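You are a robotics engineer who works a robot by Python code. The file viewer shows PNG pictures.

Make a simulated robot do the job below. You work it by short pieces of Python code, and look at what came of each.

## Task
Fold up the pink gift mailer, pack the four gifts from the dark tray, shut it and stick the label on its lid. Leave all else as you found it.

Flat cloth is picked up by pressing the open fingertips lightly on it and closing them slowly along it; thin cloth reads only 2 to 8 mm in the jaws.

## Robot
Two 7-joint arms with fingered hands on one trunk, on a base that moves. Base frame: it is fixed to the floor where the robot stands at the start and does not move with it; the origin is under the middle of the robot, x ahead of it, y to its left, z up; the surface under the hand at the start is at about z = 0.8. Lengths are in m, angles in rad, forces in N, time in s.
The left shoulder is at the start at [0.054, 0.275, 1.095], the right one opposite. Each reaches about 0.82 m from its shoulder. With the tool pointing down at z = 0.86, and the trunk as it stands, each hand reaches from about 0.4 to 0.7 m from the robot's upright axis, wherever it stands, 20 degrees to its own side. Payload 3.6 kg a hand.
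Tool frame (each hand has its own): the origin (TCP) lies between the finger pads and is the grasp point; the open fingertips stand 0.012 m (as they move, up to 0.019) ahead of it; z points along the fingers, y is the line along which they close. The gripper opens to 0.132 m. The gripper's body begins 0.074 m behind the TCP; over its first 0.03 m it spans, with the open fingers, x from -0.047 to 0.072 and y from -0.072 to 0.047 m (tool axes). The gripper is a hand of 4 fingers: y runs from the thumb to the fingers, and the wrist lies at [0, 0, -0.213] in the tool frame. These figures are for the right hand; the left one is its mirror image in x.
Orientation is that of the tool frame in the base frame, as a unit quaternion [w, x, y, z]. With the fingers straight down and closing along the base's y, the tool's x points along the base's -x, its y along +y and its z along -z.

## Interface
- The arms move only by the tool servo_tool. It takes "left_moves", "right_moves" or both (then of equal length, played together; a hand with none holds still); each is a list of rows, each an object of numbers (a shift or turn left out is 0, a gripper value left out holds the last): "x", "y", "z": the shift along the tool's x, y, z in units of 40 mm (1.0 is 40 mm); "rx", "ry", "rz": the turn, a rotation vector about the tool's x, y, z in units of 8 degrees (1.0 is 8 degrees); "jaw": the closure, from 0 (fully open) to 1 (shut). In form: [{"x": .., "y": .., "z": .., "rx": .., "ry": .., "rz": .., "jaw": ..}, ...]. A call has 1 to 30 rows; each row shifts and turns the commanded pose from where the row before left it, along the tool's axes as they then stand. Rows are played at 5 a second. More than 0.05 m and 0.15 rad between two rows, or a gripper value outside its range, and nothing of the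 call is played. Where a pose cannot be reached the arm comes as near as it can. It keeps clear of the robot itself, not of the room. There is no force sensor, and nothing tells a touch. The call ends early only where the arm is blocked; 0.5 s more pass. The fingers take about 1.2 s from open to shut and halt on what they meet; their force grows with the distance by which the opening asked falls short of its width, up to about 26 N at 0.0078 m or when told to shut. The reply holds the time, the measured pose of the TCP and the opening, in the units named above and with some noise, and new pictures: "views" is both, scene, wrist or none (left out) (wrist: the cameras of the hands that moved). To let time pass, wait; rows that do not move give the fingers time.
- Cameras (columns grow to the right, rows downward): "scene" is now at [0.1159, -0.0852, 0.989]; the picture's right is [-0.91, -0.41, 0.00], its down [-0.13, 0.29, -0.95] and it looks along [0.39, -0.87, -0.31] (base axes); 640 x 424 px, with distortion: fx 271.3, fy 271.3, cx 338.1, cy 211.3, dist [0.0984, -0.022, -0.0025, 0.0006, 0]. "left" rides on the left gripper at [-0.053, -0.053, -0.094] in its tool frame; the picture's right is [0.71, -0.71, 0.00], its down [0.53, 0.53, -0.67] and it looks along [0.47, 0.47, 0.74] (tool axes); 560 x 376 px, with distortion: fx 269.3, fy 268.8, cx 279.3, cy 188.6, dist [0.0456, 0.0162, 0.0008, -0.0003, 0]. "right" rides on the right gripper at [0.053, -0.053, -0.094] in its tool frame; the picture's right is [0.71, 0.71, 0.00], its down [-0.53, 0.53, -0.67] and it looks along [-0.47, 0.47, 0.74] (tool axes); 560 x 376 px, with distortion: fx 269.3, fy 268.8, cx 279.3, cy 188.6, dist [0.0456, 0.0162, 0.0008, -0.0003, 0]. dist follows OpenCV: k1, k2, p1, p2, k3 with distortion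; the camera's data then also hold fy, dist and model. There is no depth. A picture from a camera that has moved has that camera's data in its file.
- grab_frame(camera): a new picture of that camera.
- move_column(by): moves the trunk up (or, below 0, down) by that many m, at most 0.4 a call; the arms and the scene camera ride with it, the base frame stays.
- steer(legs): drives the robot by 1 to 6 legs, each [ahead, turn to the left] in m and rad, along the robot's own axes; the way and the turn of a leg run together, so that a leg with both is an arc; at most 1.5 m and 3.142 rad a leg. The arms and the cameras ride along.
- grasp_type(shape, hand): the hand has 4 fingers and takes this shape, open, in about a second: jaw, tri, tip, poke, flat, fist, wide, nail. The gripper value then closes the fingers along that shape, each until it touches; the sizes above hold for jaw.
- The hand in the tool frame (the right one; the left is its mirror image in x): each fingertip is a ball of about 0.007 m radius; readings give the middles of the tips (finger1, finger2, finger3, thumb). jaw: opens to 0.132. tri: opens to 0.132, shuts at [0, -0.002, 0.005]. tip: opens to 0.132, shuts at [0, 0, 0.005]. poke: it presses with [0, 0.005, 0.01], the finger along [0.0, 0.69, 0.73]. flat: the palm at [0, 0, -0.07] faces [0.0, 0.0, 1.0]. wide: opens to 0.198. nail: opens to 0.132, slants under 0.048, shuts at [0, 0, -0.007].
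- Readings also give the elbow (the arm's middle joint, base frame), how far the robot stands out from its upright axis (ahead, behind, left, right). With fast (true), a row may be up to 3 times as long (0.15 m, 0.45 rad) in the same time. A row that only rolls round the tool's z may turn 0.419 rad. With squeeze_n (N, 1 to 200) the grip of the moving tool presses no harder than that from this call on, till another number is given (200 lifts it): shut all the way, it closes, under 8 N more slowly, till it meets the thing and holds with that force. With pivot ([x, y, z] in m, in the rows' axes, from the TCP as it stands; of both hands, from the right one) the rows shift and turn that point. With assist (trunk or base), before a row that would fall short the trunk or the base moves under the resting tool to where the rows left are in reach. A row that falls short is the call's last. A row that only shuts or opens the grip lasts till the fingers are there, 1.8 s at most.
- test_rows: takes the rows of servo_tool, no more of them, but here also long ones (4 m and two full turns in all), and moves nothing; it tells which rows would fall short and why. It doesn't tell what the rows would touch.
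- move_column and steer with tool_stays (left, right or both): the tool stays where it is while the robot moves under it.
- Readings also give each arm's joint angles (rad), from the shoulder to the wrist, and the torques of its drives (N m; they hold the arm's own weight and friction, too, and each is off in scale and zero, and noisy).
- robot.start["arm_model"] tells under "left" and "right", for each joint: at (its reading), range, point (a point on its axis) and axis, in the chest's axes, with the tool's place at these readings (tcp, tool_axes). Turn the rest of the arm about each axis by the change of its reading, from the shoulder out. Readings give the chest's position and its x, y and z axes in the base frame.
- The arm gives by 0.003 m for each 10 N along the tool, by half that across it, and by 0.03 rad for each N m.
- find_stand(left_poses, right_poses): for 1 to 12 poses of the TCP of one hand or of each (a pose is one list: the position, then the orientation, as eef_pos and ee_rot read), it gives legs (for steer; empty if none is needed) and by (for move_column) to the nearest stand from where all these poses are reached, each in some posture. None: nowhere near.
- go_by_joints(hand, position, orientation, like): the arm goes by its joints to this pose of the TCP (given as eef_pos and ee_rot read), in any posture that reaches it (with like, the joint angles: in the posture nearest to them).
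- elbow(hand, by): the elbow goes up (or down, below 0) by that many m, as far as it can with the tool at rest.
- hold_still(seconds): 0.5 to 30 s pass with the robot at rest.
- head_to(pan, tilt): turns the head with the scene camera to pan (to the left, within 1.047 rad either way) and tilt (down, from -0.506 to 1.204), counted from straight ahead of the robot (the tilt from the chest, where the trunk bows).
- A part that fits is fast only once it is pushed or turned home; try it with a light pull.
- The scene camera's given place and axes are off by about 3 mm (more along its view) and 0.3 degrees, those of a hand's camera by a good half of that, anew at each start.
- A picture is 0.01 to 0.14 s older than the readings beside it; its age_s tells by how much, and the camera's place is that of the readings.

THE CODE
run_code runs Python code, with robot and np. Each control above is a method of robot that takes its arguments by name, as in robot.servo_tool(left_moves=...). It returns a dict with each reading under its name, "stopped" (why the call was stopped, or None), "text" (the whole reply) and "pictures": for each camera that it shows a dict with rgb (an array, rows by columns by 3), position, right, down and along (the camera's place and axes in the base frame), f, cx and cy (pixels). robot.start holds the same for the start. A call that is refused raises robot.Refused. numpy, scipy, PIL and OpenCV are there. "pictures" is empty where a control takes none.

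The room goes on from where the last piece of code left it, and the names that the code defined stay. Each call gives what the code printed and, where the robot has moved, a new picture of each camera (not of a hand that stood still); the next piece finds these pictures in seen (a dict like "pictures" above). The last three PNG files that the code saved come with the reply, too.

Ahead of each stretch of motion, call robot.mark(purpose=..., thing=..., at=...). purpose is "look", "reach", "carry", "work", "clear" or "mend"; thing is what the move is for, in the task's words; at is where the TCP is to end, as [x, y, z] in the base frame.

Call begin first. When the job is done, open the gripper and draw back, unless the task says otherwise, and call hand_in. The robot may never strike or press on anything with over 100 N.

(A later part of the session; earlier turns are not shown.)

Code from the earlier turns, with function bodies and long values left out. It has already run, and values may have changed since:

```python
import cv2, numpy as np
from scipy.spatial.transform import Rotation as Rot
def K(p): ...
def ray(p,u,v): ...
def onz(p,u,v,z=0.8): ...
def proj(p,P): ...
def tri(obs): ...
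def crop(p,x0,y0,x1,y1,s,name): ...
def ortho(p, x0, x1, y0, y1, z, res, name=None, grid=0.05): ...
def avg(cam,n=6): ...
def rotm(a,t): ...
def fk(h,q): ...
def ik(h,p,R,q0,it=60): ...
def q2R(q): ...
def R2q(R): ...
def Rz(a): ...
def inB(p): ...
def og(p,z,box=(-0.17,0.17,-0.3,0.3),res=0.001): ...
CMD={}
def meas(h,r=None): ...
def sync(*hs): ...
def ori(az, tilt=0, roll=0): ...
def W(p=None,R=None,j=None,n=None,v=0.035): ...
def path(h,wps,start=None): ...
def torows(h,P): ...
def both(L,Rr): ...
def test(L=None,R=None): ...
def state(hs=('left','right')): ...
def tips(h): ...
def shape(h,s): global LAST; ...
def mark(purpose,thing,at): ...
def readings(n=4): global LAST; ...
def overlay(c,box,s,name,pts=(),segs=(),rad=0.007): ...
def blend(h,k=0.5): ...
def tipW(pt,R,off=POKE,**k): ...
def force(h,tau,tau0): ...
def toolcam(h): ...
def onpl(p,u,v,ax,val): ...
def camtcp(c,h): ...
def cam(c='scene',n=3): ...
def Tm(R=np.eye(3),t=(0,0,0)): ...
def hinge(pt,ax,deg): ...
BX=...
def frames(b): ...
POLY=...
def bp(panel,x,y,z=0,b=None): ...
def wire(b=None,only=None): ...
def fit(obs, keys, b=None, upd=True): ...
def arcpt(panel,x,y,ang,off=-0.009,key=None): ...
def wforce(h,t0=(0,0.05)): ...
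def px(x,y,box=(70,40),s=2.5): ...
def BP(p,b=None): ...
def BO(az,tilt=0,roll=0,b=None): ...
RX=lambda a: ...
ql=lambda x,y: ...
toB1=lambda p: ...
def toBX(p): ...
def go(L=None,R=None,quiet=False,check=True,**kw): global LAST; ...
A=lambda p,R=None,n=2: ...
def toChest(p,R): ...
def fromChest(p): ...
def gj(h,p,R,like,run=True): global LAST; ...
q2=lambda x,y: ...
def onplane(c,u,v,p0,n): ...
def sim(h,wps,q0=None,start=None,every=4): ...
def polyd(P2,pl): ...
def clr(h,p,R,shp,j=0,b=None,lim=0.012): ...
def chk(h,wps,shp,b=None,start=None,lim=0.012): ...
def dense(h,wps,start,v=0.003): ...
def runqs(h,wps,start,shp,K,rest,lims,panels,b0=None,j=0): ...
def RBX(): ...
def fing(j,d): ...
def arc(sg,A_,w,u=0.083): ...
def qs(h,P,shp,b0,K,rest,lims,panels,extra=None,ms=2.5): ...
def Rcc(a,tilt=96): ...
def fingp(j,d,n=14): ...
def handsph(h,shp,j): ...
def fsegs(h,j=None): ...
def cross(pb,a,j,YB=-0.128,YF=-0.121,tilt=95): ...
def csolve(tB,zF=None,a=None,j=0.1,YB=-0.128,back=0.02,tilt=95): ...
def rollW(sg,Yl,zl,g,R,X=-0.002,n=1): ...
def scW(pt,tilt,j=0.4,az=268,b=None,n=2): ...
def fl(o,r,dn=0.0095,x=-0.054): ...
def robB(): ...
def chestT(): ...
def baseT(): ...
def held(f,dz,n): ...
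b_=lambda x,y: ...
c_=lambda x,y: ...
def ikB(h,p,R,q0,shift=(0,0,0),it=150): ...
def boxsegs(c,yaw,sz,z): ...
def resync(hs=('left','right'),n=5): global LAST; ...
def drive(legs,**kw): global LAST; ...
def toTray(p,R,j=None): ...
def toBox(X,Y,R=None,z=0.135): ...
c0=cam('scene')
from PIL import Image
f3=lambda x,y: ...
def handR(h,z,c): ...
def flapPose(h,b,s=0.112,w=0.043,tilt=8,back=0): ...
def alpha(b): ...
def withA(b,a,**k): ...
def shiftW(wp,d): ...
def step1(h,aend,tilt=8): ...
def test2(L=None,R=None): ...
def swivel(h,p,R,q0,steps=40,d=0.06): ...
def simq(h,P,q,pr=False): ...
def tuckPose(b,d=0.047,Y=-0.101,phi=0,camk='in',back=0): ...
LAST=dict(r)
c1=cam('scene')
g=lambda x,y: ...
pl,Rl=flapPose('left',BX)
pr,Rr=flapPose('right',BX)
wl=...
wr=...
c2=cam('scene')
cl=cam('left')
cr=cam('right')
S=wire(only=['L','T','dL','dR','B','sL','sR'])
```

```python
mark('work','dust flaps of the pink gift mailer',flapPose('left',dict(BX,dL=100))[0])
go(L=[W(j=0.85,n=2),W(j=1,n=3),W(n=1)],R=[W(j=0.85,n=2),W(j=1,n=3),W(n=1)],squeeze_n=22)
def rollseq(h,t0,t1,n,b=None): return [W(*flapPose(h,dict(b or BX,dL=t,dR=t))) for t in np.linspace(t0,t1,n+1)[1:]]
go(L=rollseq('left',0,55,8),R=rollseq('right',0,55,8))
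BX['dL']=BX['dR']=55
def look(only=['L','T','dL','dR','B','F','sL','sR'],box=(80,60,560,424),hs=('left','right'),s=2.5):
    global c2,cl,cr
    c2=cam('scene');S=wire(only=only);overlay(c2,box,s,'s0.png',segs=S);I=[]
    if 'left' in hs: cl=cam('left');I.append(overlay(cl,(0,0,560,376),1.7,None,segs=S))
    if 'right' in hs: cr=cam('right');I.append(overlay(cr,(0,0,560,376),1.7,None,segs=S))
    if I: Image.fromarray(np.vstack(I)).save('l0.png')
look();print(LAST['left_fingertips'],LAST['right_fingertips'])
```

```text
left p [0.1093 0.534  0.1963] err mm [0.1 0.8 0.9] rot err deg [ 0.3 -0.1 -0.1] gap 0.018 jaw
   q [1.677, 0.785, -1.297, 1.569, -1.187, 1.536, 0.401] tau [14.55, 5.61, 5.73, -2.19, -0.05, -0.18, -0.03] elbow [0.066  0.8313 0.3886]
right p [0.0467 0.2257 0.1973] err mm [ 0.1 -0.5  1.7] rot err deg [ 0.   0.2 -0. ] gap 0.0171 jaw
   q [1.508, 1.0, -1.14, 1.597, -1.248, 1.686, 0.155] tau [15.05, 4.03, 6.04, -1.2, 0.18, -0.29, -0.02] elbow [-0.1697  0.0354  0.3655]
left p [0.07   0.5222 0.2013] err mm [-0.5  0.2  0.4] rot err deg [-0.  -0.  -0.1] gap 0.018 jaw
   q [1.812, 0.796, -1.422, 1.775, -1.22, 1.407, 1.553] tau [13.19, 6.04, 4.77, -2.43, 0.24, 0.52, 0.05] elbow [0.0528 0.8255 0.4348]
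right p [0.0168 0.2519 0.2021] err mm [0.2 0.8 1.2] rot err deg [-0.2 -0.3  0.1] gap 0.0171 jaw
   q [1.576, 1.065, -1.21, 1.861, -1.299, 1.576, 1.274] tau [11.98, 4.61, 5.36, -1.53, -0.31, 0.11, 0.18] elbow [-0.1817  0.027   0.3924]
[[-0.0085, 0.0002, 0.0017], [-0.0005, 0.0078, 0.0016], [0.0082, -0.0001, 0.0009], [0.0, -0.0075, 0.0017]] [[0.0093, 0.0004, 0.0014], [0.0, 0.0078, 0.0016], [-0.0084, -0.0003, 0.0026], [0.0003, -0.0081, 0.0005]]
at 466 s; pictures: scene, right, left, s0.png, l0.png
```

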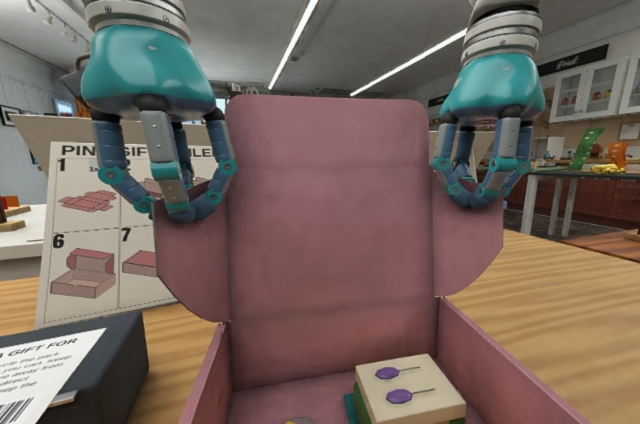

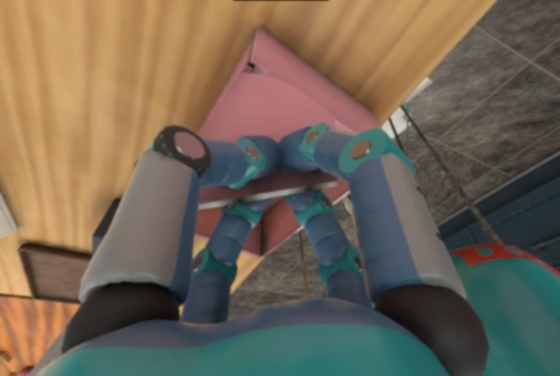

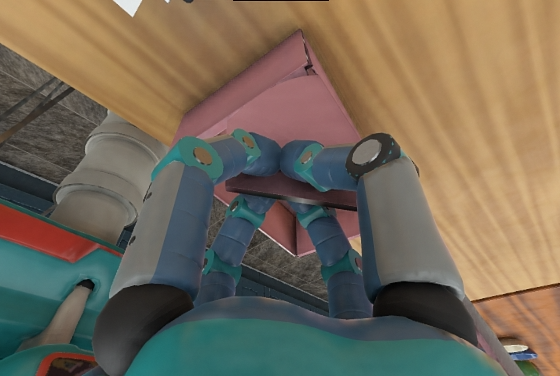

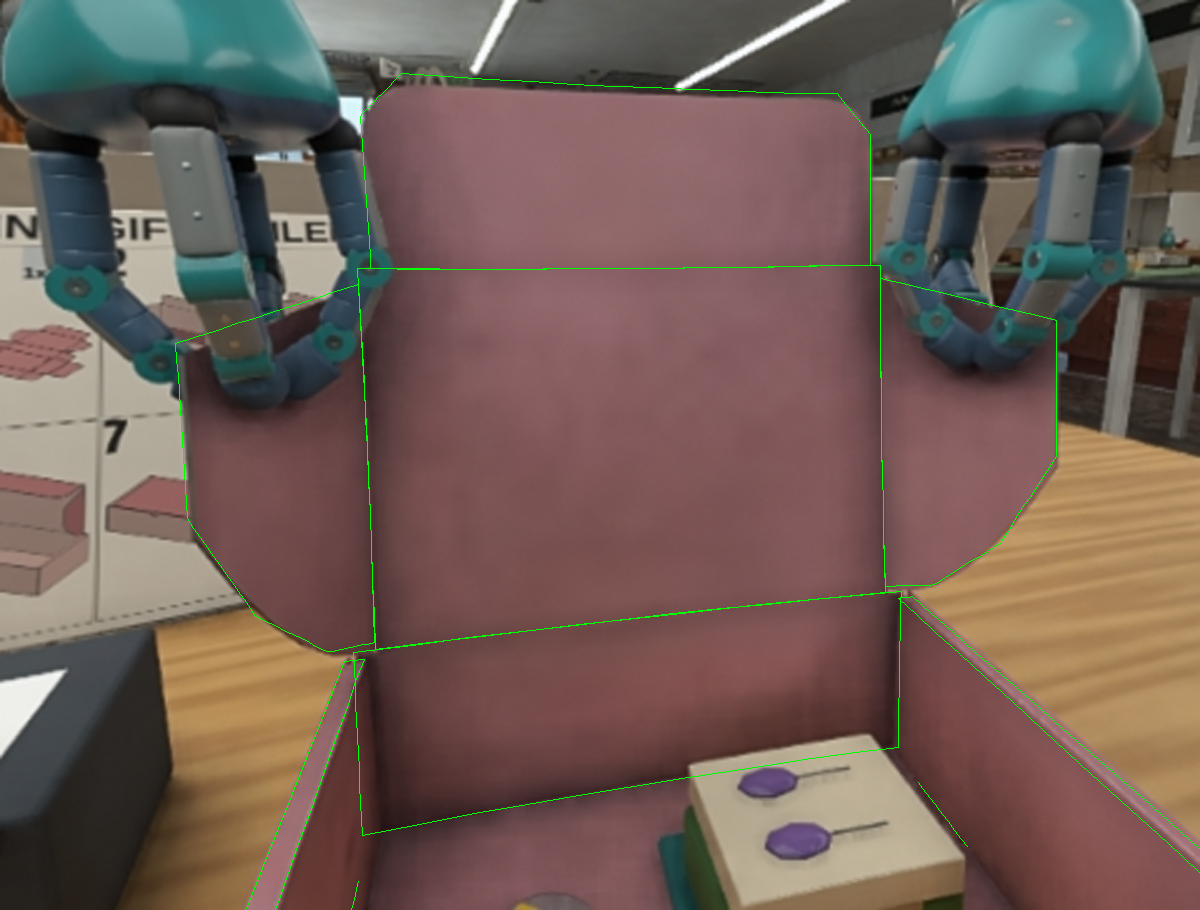

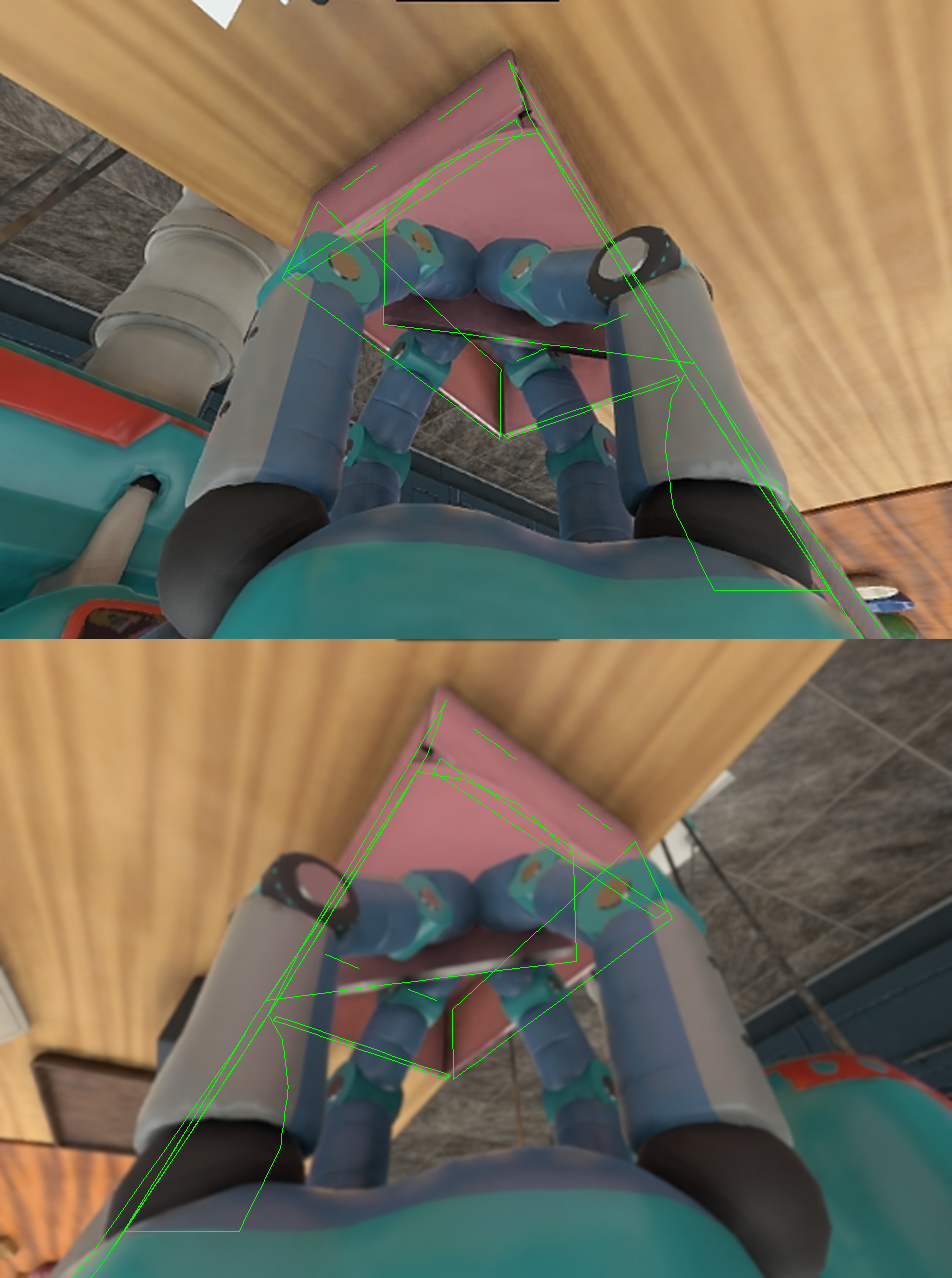

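```python
def swing(h,a0,a1,n,t0=99,t1=99): return [W(*flapPose(h,withA(BX,a,dL=t,dR=t))) for a,t in zip(np.linspace(a0,a1,n+1)[1:],np.linspace(t0,t1,n+1)[1:])]
a0=alpha(BX)
go(L=rollseq('left',55,99,7)+swing('left',a0,82,5),R=rollseq('right',55,99,7)+swing('right',a0,82,5))
BX.update(withA(BX,82,dL=99,dR=99));look()
```

```text
left p [0.0248 0.4984 0.1904] err mm [ 1.5 -0.4  0.7] rot err deg [-0.   0.   0.1] gap 0.0179 jaw
   q [2.075, 0.668, -1.616, 2.032, -1.44, 1.267, 2.742] tau [10.87, 5.28, 3.67, -2.87, 0.0, 0.49, 0.11] elbow [0.0288 0.7756 0.4893]
right p [-0.0186  0.2905  0.1904] err mm [-0.5 -0.1  0.7] rot err deg [ 0.  -0.3  0.2] gap 0.0171 jaw
   q [1.716, 1.066, -1.33, 2.262, -1.588, 1.463, 2.468] tau [10.44, 3.39, 4.71, -1.71, -0.04, 0.44, 0.09] elbow [-0.1828  0.0362  0.4194]
at 469 s; pictures: scene, right, left, s0.png, l0.png
```

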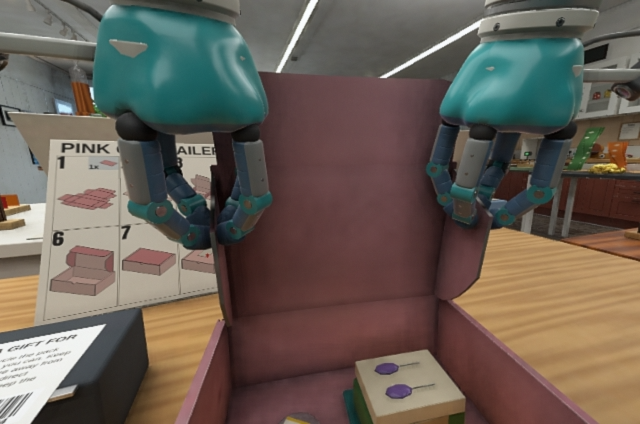

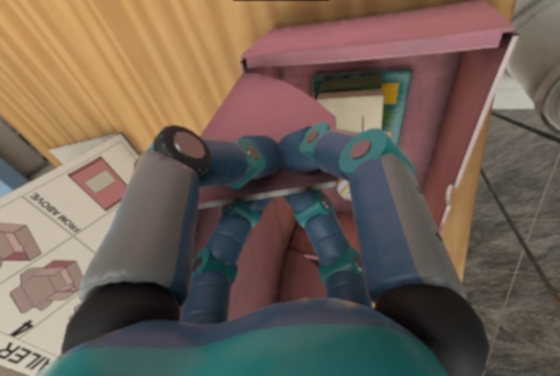

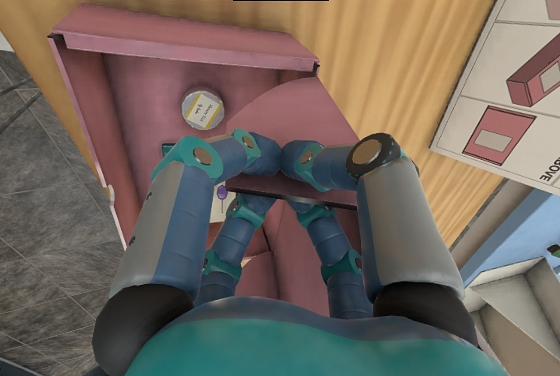

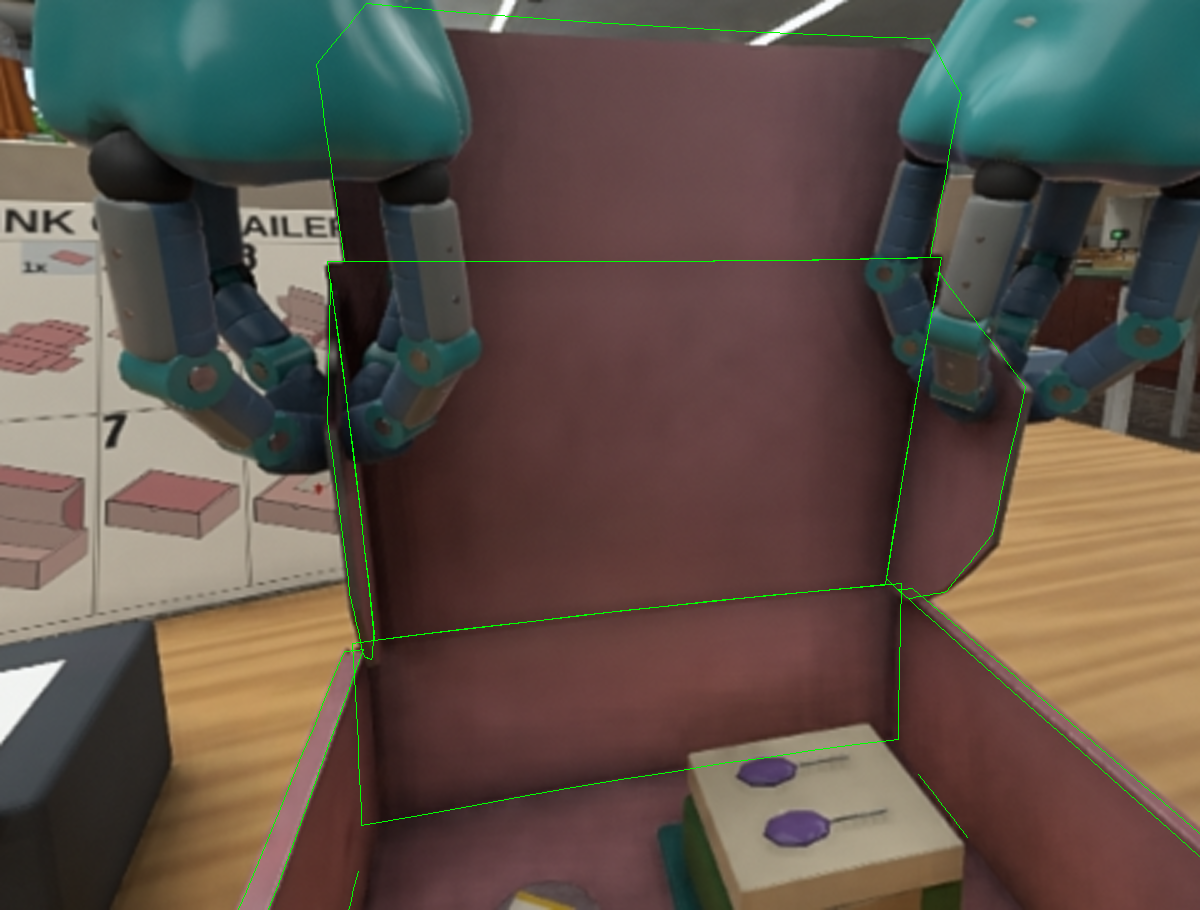

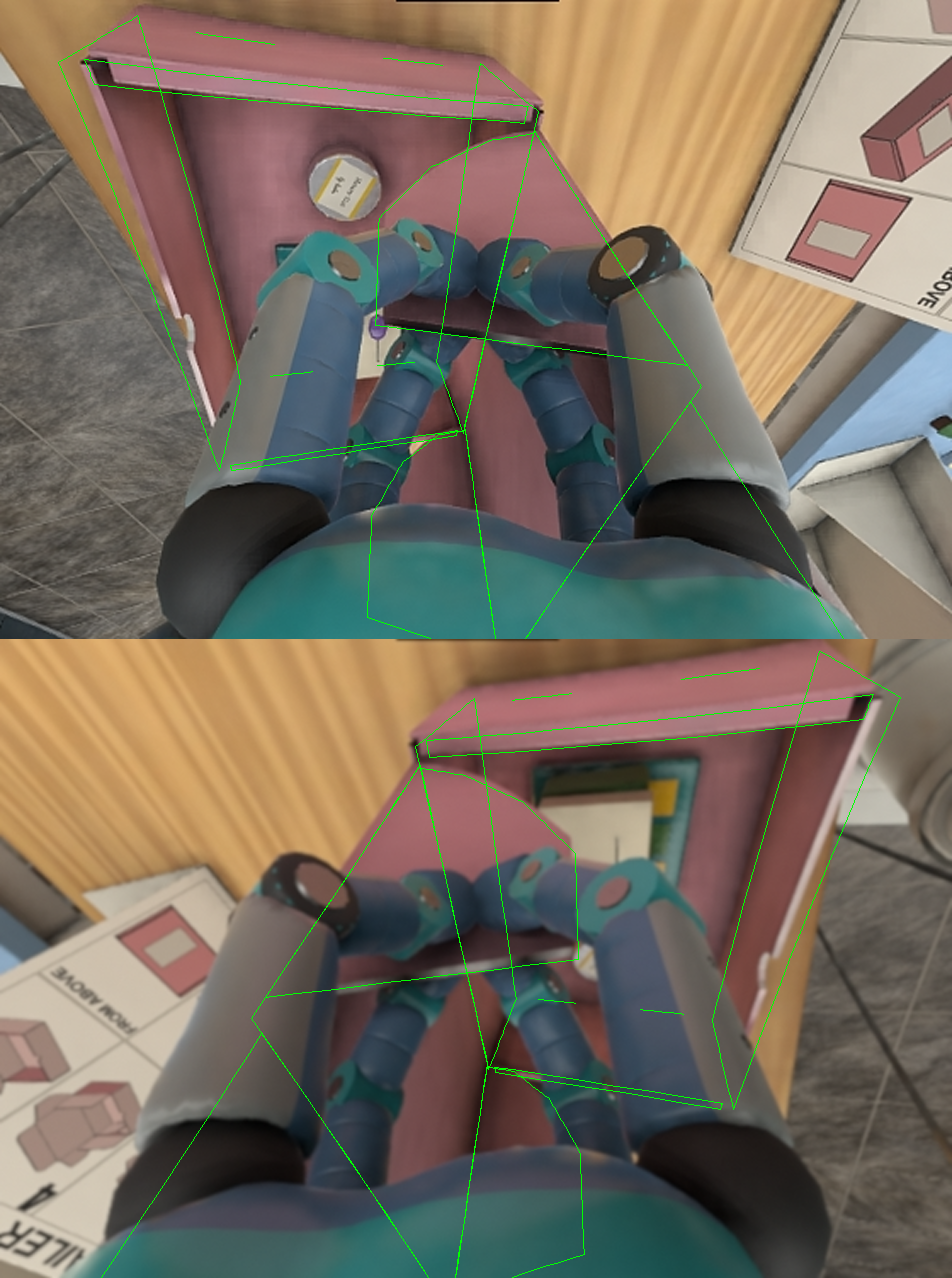

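```python
A=overlay(cl,(30,0,130,70),7,None);B_=overlay(cl,(260,20,360,90),7,None);C=overlay(cr,(450,0,550,70),7,None);D=overlay(cr,(210,20,310,90),7,None)
Image.fromarray(np.vstack([np.hstack([A,B_]),np.hstack([C,D])])).save('a.png');print(POLY['sL'],POLY['oL'],POLY['B'])
```

```text
[(-0.078, 0.201), (-0.078, 0.208), (0.078, 0.208), (0.078, 0.201)] [(-0.081, 0.123), (-0.081, 0.201), (0.081, 0.201), (0.081, 0.123)] [(0.079, -0.121), (0.157, -0.121), (0.157, 0.121), (0.079, 0.121)]
at 469 s; pictures: a.png
```

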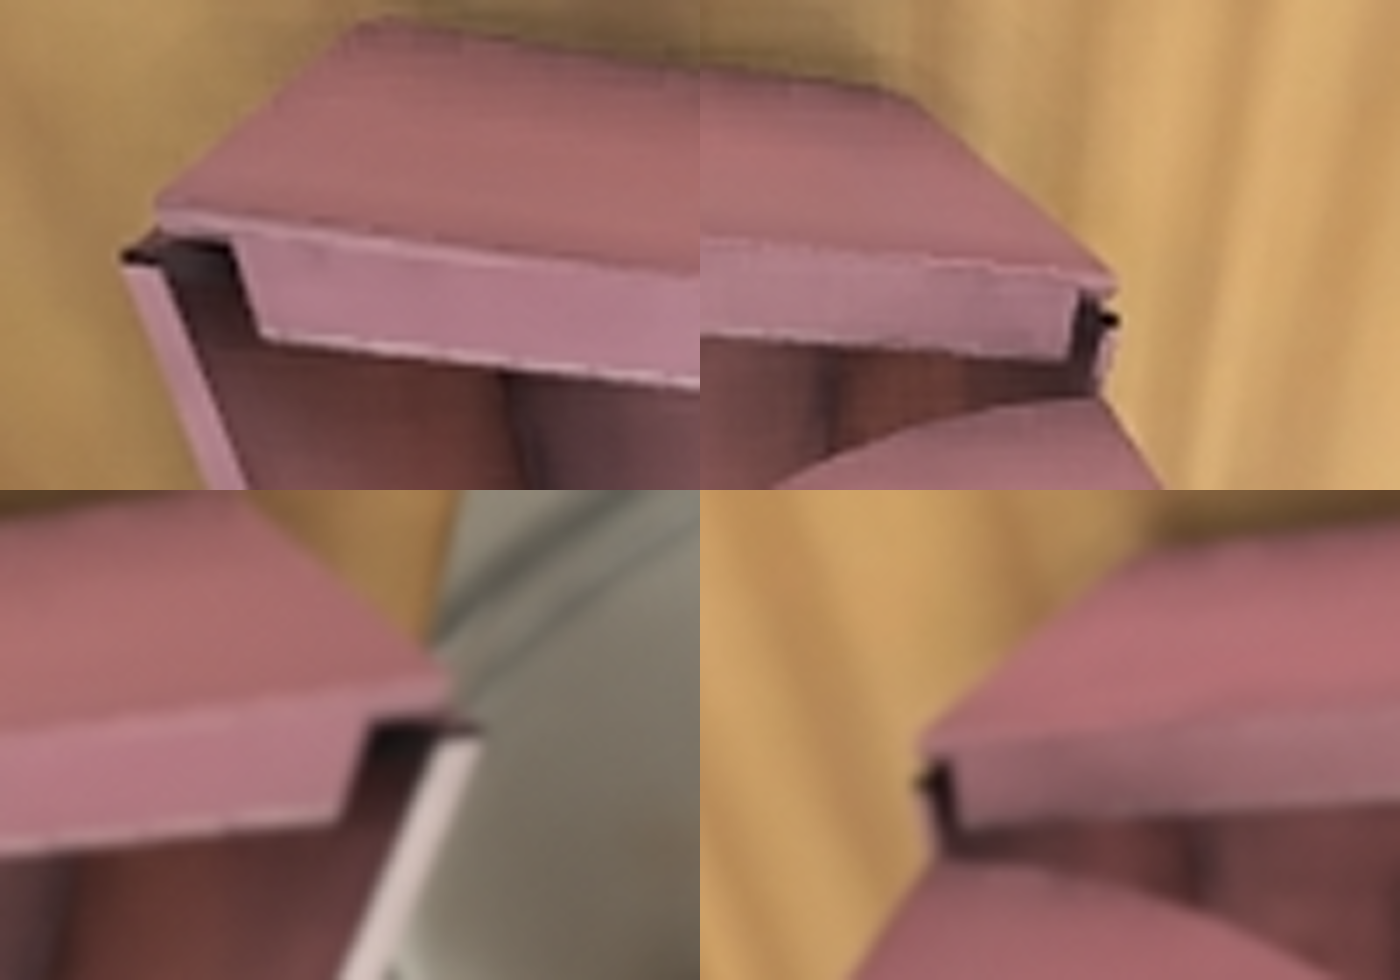

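```python
def oz(c,u,v,z): return onpl(c,u,v,2,z)
for nm,c,x,y,bx in [('Fout',cl,122,262,(30,0)),('Fin',cl,160,268,(30,0)),('oFront',cl,155,208,(30,0)),('stripF',cl,263,338,(30,0)),('oBack',cl,415,282,(260,20)),('Bout',cl,415,320,(260,20)),('stripB',cl,365,358,(260,20)),('hinge',cl,400,398,(260,20)),
  ('Fout',cr,484,250,(450,0)),('Fin',cr,445,250,(450,0)),('oFront',cr,452,190,(450,0)),('stripF',cr,338,332,(450,0)),('oBack',cr,220,255,(210,20)),('Bout',cr,215,292,(210,20)),('stripB',cr,262,340,(210,20)),('hinge',cr,240,365,(210,20))]:
    print(nm,toBX(oz(c,*px(x,y,bx,7),0.081)).round(4))
print('bottom corners',toBX(oz(cl,*px(365,22,(30,0),7),0.002)),toBX(oz(cl,*px(208,100,(260,20),7),0.002)),toBX(oz(cr,*px(440,62,(210,20),7),0.002)))
print('model hinge',toBX(bp('L',0.157,0)))
```

```text
Fout [-0.0791  0.1219  0.081 ]
Fin [-0.0769  0.1218  0.081 ]
oFront [-0.0757  0.126   0.081 ]
stripF [-0.072   0.1177  0.081 ]
oBack [0.084  0.1253 0.081 ]
Bout [0.085  0.1216 0.081 ]
stripB [0.0802 0.1174 0.081 ]
hinge [0.0855 0.1135 0.081 ]
Fout [-0.0804 -0.1214  0.081 ]
Fin [-0.078  -0.1218  0.081 ]
oFront [-0.077  -0.1258  0.081 ]
stripF [-0.0733 -0.1168  0.081 ]
oBack [ 0.0844 -0.1261  0.081 ]
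Bout [ 0.0859 -0.1226  0.081 ]
stripB [ 0.0817 -0.1175  0.081 ]
hinge [ 0.085 -0.115  0.081]
bottom corners [-0.0771  0.125   0.002 ] [0.0859 0.1239 0.002 ] [ 0.0845 -0.1263  0.002 ]
model hinge [0.0836 0.     0.0799]
at 469 s; pictures: none, as the robot has not moved
```

```python
o=BP((0.004,-0.0002,0));BX.update(x=float(o[0]),y=float(o[1]),B=89.2,F=87.3);BX.update(withA(BX,82))
print('cmd vs model',(CMD['left'][0]-flapPose('left',BX)[0])*1000,(CMD['right'][0]-flapPose('right',BX)[0])*1000)
mark('work','lid of the pink gift mailer',flapPose('left',withA(BX,41))[0])
r=robot.steer(legs=[[-0.24,0]],tool_stays='both');LAST=dict(r);print(r['stopped'],r['text'][:200]);state();print(robB())
look(box=(120,60,520,360),s=3)
```

```text
cmd vs model [-0.4358  0.2906 -0.1284] [-0.4358  0.2906 -0.1284]
None time: 474.1
left_eef_pos: [0.4215, -0.2566, 0.9915]
left_ee_rot: [-0.022, 0.845, -0.517, 0.136]
left_finger_gap: 0.0179
left_shape: jaw
left_fingertips: [[-0.0085, 0.0002, 0.0017], [-0.0005, 0.0078, 0
left p [0.0233 0.4983 0.1915] err mm [-0.  -0.5  1.8] rot err deg [ 0.1  0.1 -0.1] gap 0.0179 jaw
   q [1.871, 0.354, -1.625, 0.869, -1.381, 1.332, 1.873] tau [15.15, 6.76, 3.3, -3.4, -0.15, 0.31, -0.01] elbow [-0.1925  0.7483  0.4091]
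right p [-0.0197  0.2896  0.1908] err mm [-1.6 -1.   1.1] rot err deg [ 0.1 -0.   0.4] gap 0.0168 jaw
   q [1.677, 0.681, -1.367, 1.136, -1.602, 1.4, 1.702] tau [16.24, 5.56, 4.36, -2.19, -0.44, 0.01, 0.05] elbow [-0.3352  0.1792  0.3873]
(array([-0.59 ,  0.606]), np.float64(-14.3))
at 474 s; pictures: scene, s0.png, l0.png
```

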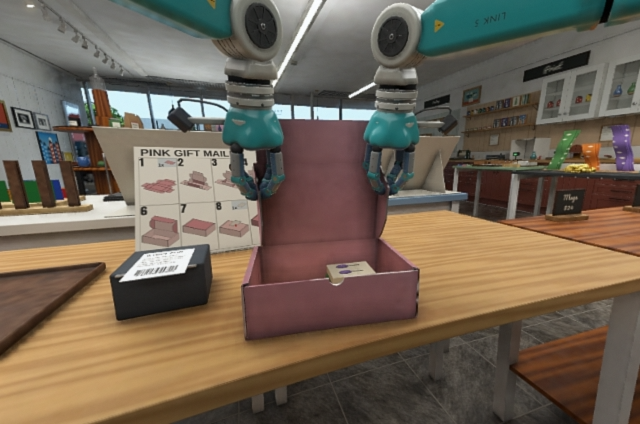

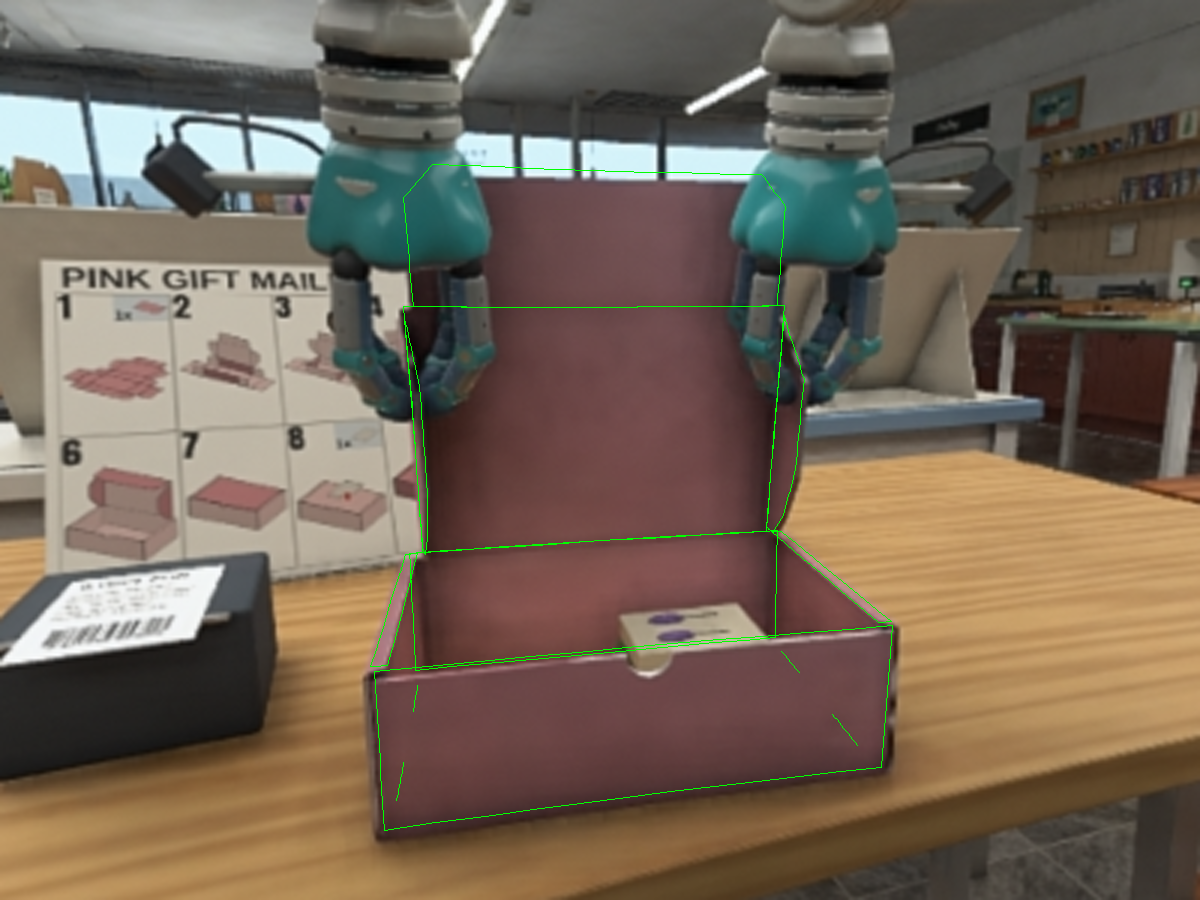

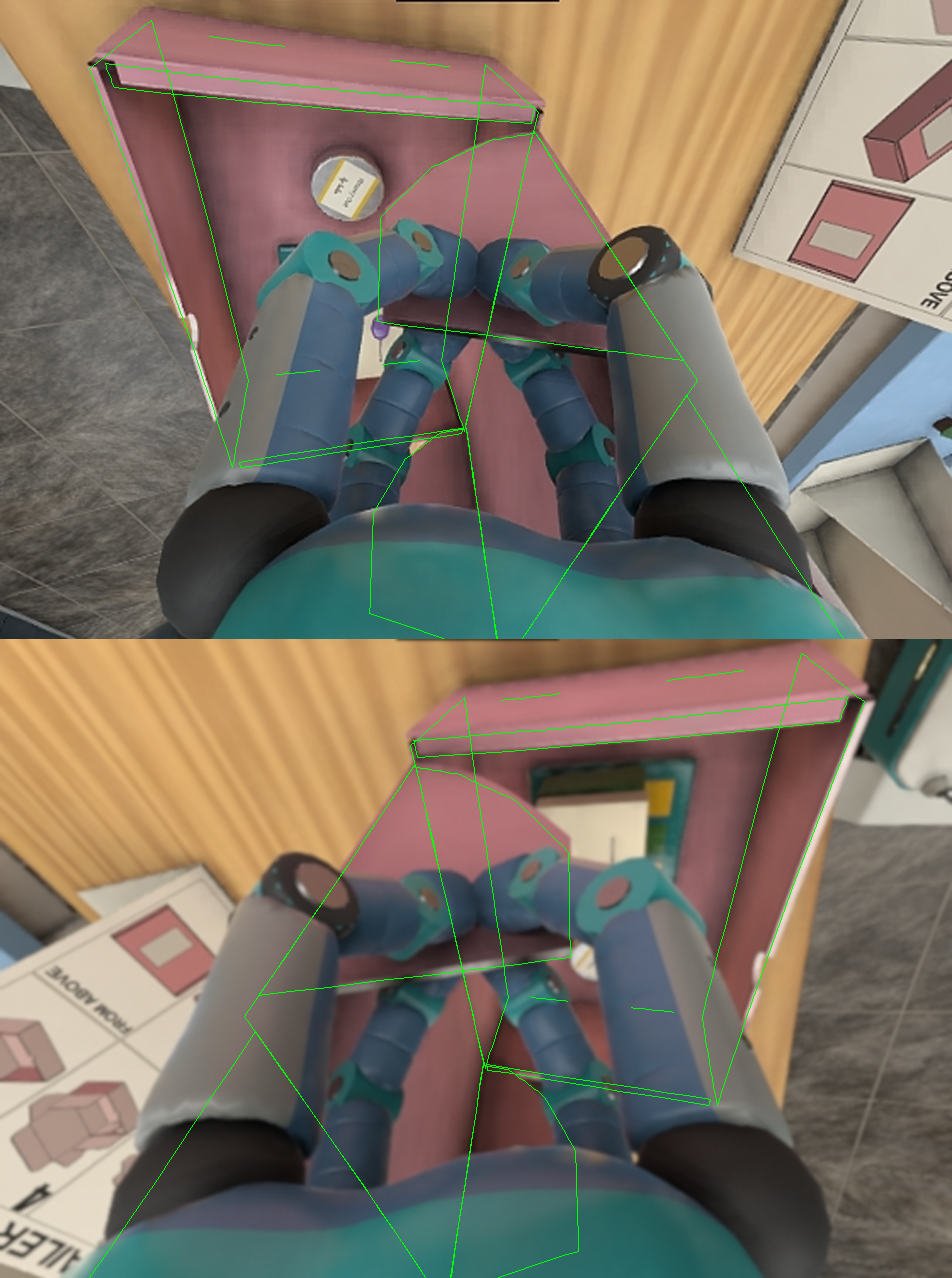

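```python
BX['T']=-1
AE=40
sl=swing('left',82,50,7)+swing('left',50,AE,4,99,91);sr=swing('right',82,50,7)+swing('right',50,AE,4,99,91)
print(test2(L=sl,R=sr))
q1=simq('left',path('left',sl),np.array(LAST['left_joint angles']));q2r=simq('right',path('right',sr),np.array(LAST['right_joint angles']))
bE=withA(BX,AE,dL=91,dR=88)
PH,DD,YY=25,0.050,-0.098
pw,Rw=flapPose('right',bE,back=0.04)
pt,Rt=tuckPose(bE,DD,YY,PH,back=0.045)
Rm=Rw@Rot.from_rotvec(0.45*Rot.from_matrix(Rw.T@Rt).as_rotvec()).as_matrix()
w2=[W(*flapPose('right',bE),j=0.8,n=3),W(pw,Rw,n=3),W(pw+RBX()@[-0.01,-0.045,-0.005],Rw,n=2),W(BP((-0.085,-0.175,0.165)),Rm,n=5),W(pt,Rt,j=0.65,n=6),W(*tuckPose(bE,DD,YY,PH),n=4)]
st=path('right',sr)[-1]
chk('right',w2,'jaw',b=bE,start=st)
q3=simq('right',path('right',w2,st),q2r)
print(np.degrees(np.linalg.norm(Rot.from_matrix(Rw.T@Rt).as_rotvec())),toBX(pw),toBX(pt))
w3=[W(*tuckPose(withA(bE,AE-5*t/78,T=t),DD,YY,PH),j=1) for t in np.linspace(0,78,12)]
q4=simq('right',path('right',w3,path('right',w2,st)[-1]),q3)
for t in (0,40,70,78):
    b=withA(bE,AE-5*t/78,T=t);print(t,clr('right',*tuckPose(b,DD,YY,PH),'jaw',1,b,0.025),clr('right',*tuckPose(b,DD,YY,PH),'jaw',0.86,b,0.012))
print(test2(R=sr+w2+w3))
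```

```text
every row is in reach
left min [ 1.84  0.42 -1.95  1.07 -2.49  1.07  2.02] max [ 1.96  0.5  -1.67  1.79 -1.46  1.29  2.96] end [ 1.84  0.46 -1.92  1.79 -2.49  1.29  2.96] err 0.0003
right min [ 1.44  0.74 -1.59  1.29 -2.78  1.17  1.82] max [ 1.66  0.93 -1.39  2.01 -1.68  1.33  2.56] end [ 1.44  0.93 -1.59  2.01 -2.78  1.2   2.56] err 0.0
right 0 [-0.038 -0.113  0.122] {'T': ('body', 12), 'dR': ('f1tip', -3)}
right 1 [-0.038 -0.114  0.122] {'L': ('f3', 11), 'T': ('f3', 11), 'dR': ('f1tip', 1)}
right 2 [-0.038 -0.115  0.122] {'L': ('f3', 9), 'T': ('f3', 9), 'dR': ('thtip', 4)}
right 3 [-0.049 -0.115  0.129] {'T': ('f3', 11), 'dR': ('thtip', 4)}
right 4 [-0.06  -0.115  0.136] {'dR': ('f3tip', 5)}
right 25 [-0.08  -0.113  0.216] {'T': ('f2tip', 11)}
right 26 [-0.076 -0.103  0.213] {'T': ('f3tip', 11)}
right min [ 1.09  0.94 -1.62  1.7  -2.8   0.45  1.59] max [ 1.52  1.42 -1.11  2.23 -0.3   1.28  2.55] end [ 1.14  1.23 -1.16  1.7  -0.35  0.58  1.63] err 0.0002
112.6266778009517 [-0.0715 -0.1147  0.1429] [-0.0908 -0.1433  0.225 ]
right min [ 0.47  0.59 -1.15  1.35 -0.52  0.47 -0.1 ] max [ 1.13  1.23 -0.38  1.78 -0.35  1.    1.61] end [ 0.48  0.59 -0.38  1.35 -0.52  1.   -0.1 ] err 0.0
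0 {'T': ('f2tip', -4)} {'T': ('f2tip', 2)}
40 {'T': ('thtip', -4)} {'T': ('thtip', 2)}
70 {'F': ('f1', 20), 'T': ('f1tip', -4), 'eFR': ('f1', 20), 'oR': ('f1', 21), 'sR': ('f1', 23), 'iR': ('f1', 24), 'dR': ('th', 15), 'table': ('cam', 23)} {'T': ('thtip', 2), 'dR': ('th', 9)}
78 {'F': ('f1', 6), 'T': ('f1tip', -4), 'eFR': ('f1', 7), 'oR': ('f1', 7), 'sR': ('f1', 10), 'iR': ('f1', 11), 'dR': ('th', 10), 'table': ('cam', 19)} {'F': ('f1', 1), 'T': ('f3tip', 2), 'eFR': ('f1', 2), 'oR': ('f1', 4), 'sR': ('f1', 6), 'iR': ('f1', 7), 'dR': ('th', 4)}
every row is in reach
at 474 s; pictures: scene
```

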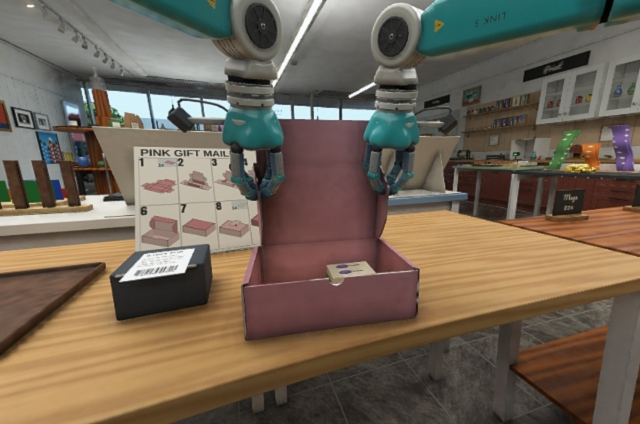

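```python
go(L=sl,R=sr)
BX.update(withA(BX,AE,dL=91,dR=91));look(box=(120,60,520,360),s=3)
```

```text
left p [-0.0329  0.5151  0.1209] err mm [-0.3 -0.9 -0.8] rot err deg [ 0.1  0.2 -0.1] gap 0.018 jaw
   q [1.819, 0.475, -1.873, 1.796, -2.489, 1.311, 2.922] tau [13.77, 6.58, 2.97, -2.71, -0.25, 0.73, -0.04] elbow [-0.1728  0.7899  0.3986]
right p [-0.0766  0.2943  0.1229] err mm [-0.3 -1.5  1.2] rot err deg [ 0.  -0.   0.6] gap 0.0168 jaw
   q [1.431, 0.955, -1.564, 2.03, -2.772, 1.194, 2.531] tau [12.16, 5.12, 5.13, -0.65, -0.14, 0.62, 0.12] elbow [-0.3985  0.0953  0.3303]
at 477 s; pictures: scene, right, left, s0.png, l0.png
```

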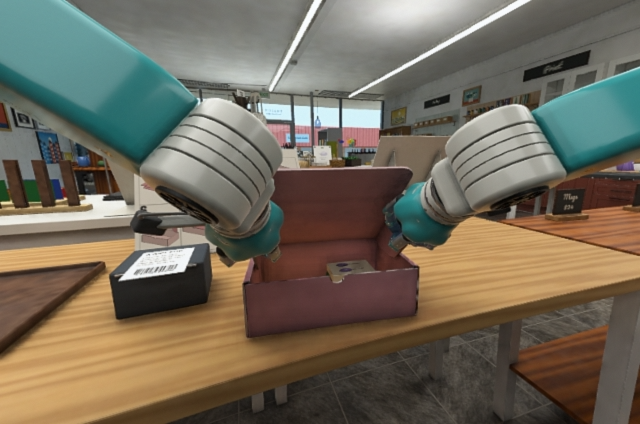

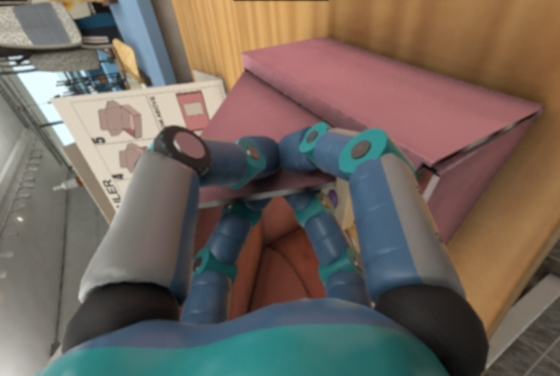

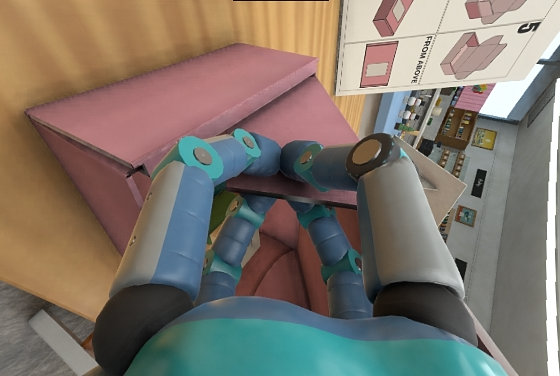

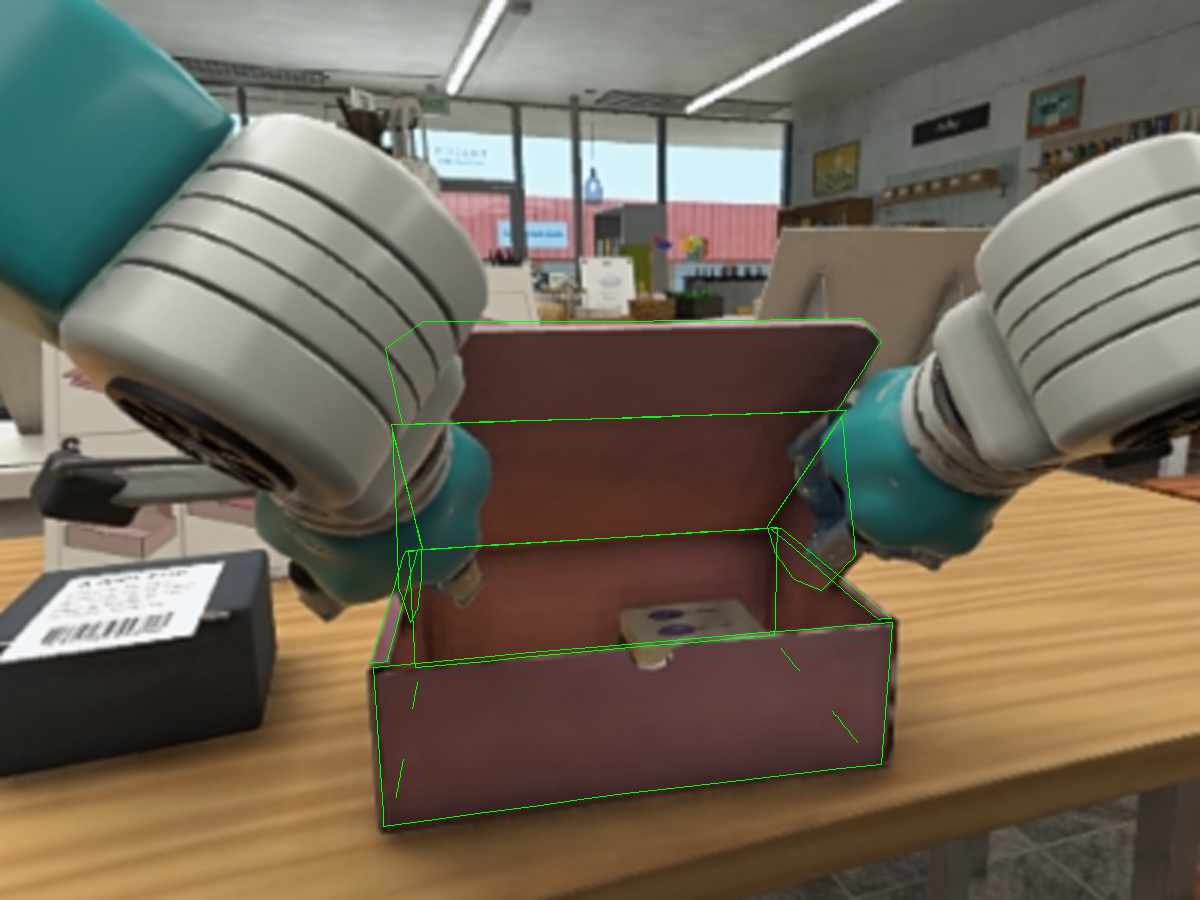

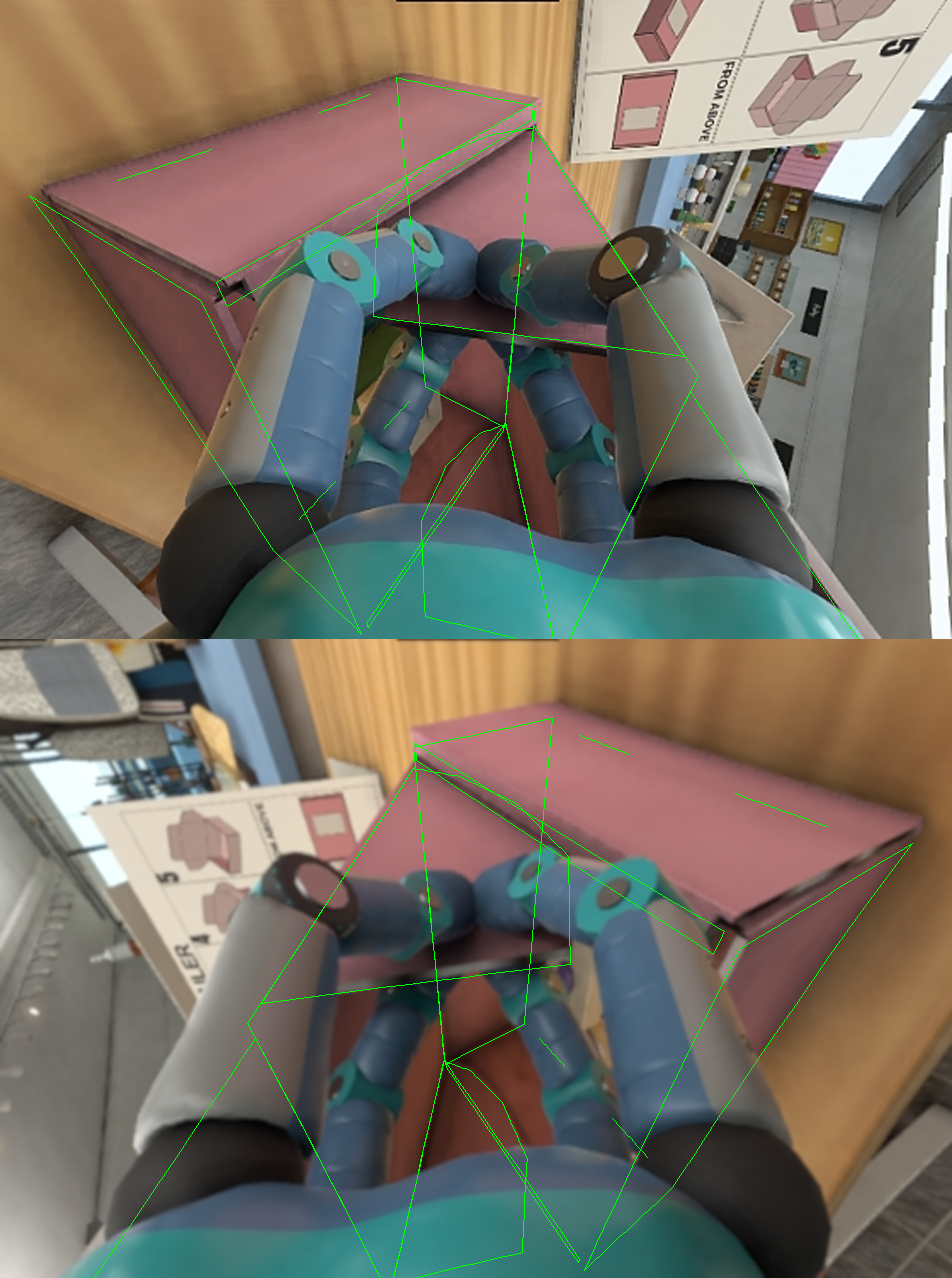

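```python
cCard=cl
PH,DD,YY=20,0.048,-0.097
bE=withA(BX,AE,dL=91,dR=88)
pw,Rw=flapPose('right',bE,back=0.04)
pt,Rt=tuckPose(bE,DD,YY,PH,back=0.045)
Rm=Rw@Rot.from_rotvec(0.45*Rot.from_matrix(Rw.T@Rt).as_rotvec()).as_matrix()
w2=[W(*flapPose('right',bE),j=0.8,n=3),W(pw,Rw,n=3),W(pw+RBX()@[-0.01,-0.04,0.0],Rw@Rot.from_rotvec(0.1*Rot.from_matrix(Rw.T@Rt).as_rotvec()).as_matrix(),n=2),W(BP((-0.085,-0.175,0.175)),Rm,n=5),W(pt,Rt,j=0.65,n=8),W(*tuckPose(bE,DD,YY,PH),n=4)]
chk('right',w2,'jaw',b=bE)
mark('reach','tuck flap of the pink gift mailer',tuckPose(bE,DD,YY,PH)[0])
go(R=w2);BX.update(bE);look(box=(120,60,520,360),s=3)
```

```text
right 0 [-0.038 -0.113  0.122] {'T': ('body', 12), 'dR': ('f1tip', -3)}
right 1 [-0.038 -0.114  0.122] {'L': ('f3', 11), 'T': ('f3', 11), 'dR': ('f1tip', 1)}
right 2 [-0.038 -0.115  0.122] {'L': ('f3', 9), 'T': ('f3', 9), 'dR': ('thtip', 4)}
right 3 [-0.049 -0.115  0.129] {'T': ('f3', 11), 'dR': ('thtip', 4)}
right 4 [-0.06  -0.115  0.136] {'dR': ('f3tip', 5)}
right 24 [-0.078 -0.112  0.213] {'T': ('f2tip', 11)}
right 25 [-0.075 -0.102  0.211] {'T': ('f3tip', 11)}
right p [-0.1121  0.3125  0.2087] err mm [-1.5 -0.8 -2.3] rot err deg [-0.2  0.   0.6] gap 0.0442 jaw
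   q [1.084, 1.173, -1.093, 1.607, -0.307, 0.71, 1.559] tau [12.31, 7.18, 6.11, -0.29, 0.48, -0.17, 0.0] elbow [-0.4749  0.0399  0.2959]
at 482 s; pictures: scene, right, s0.png, l0.png
```

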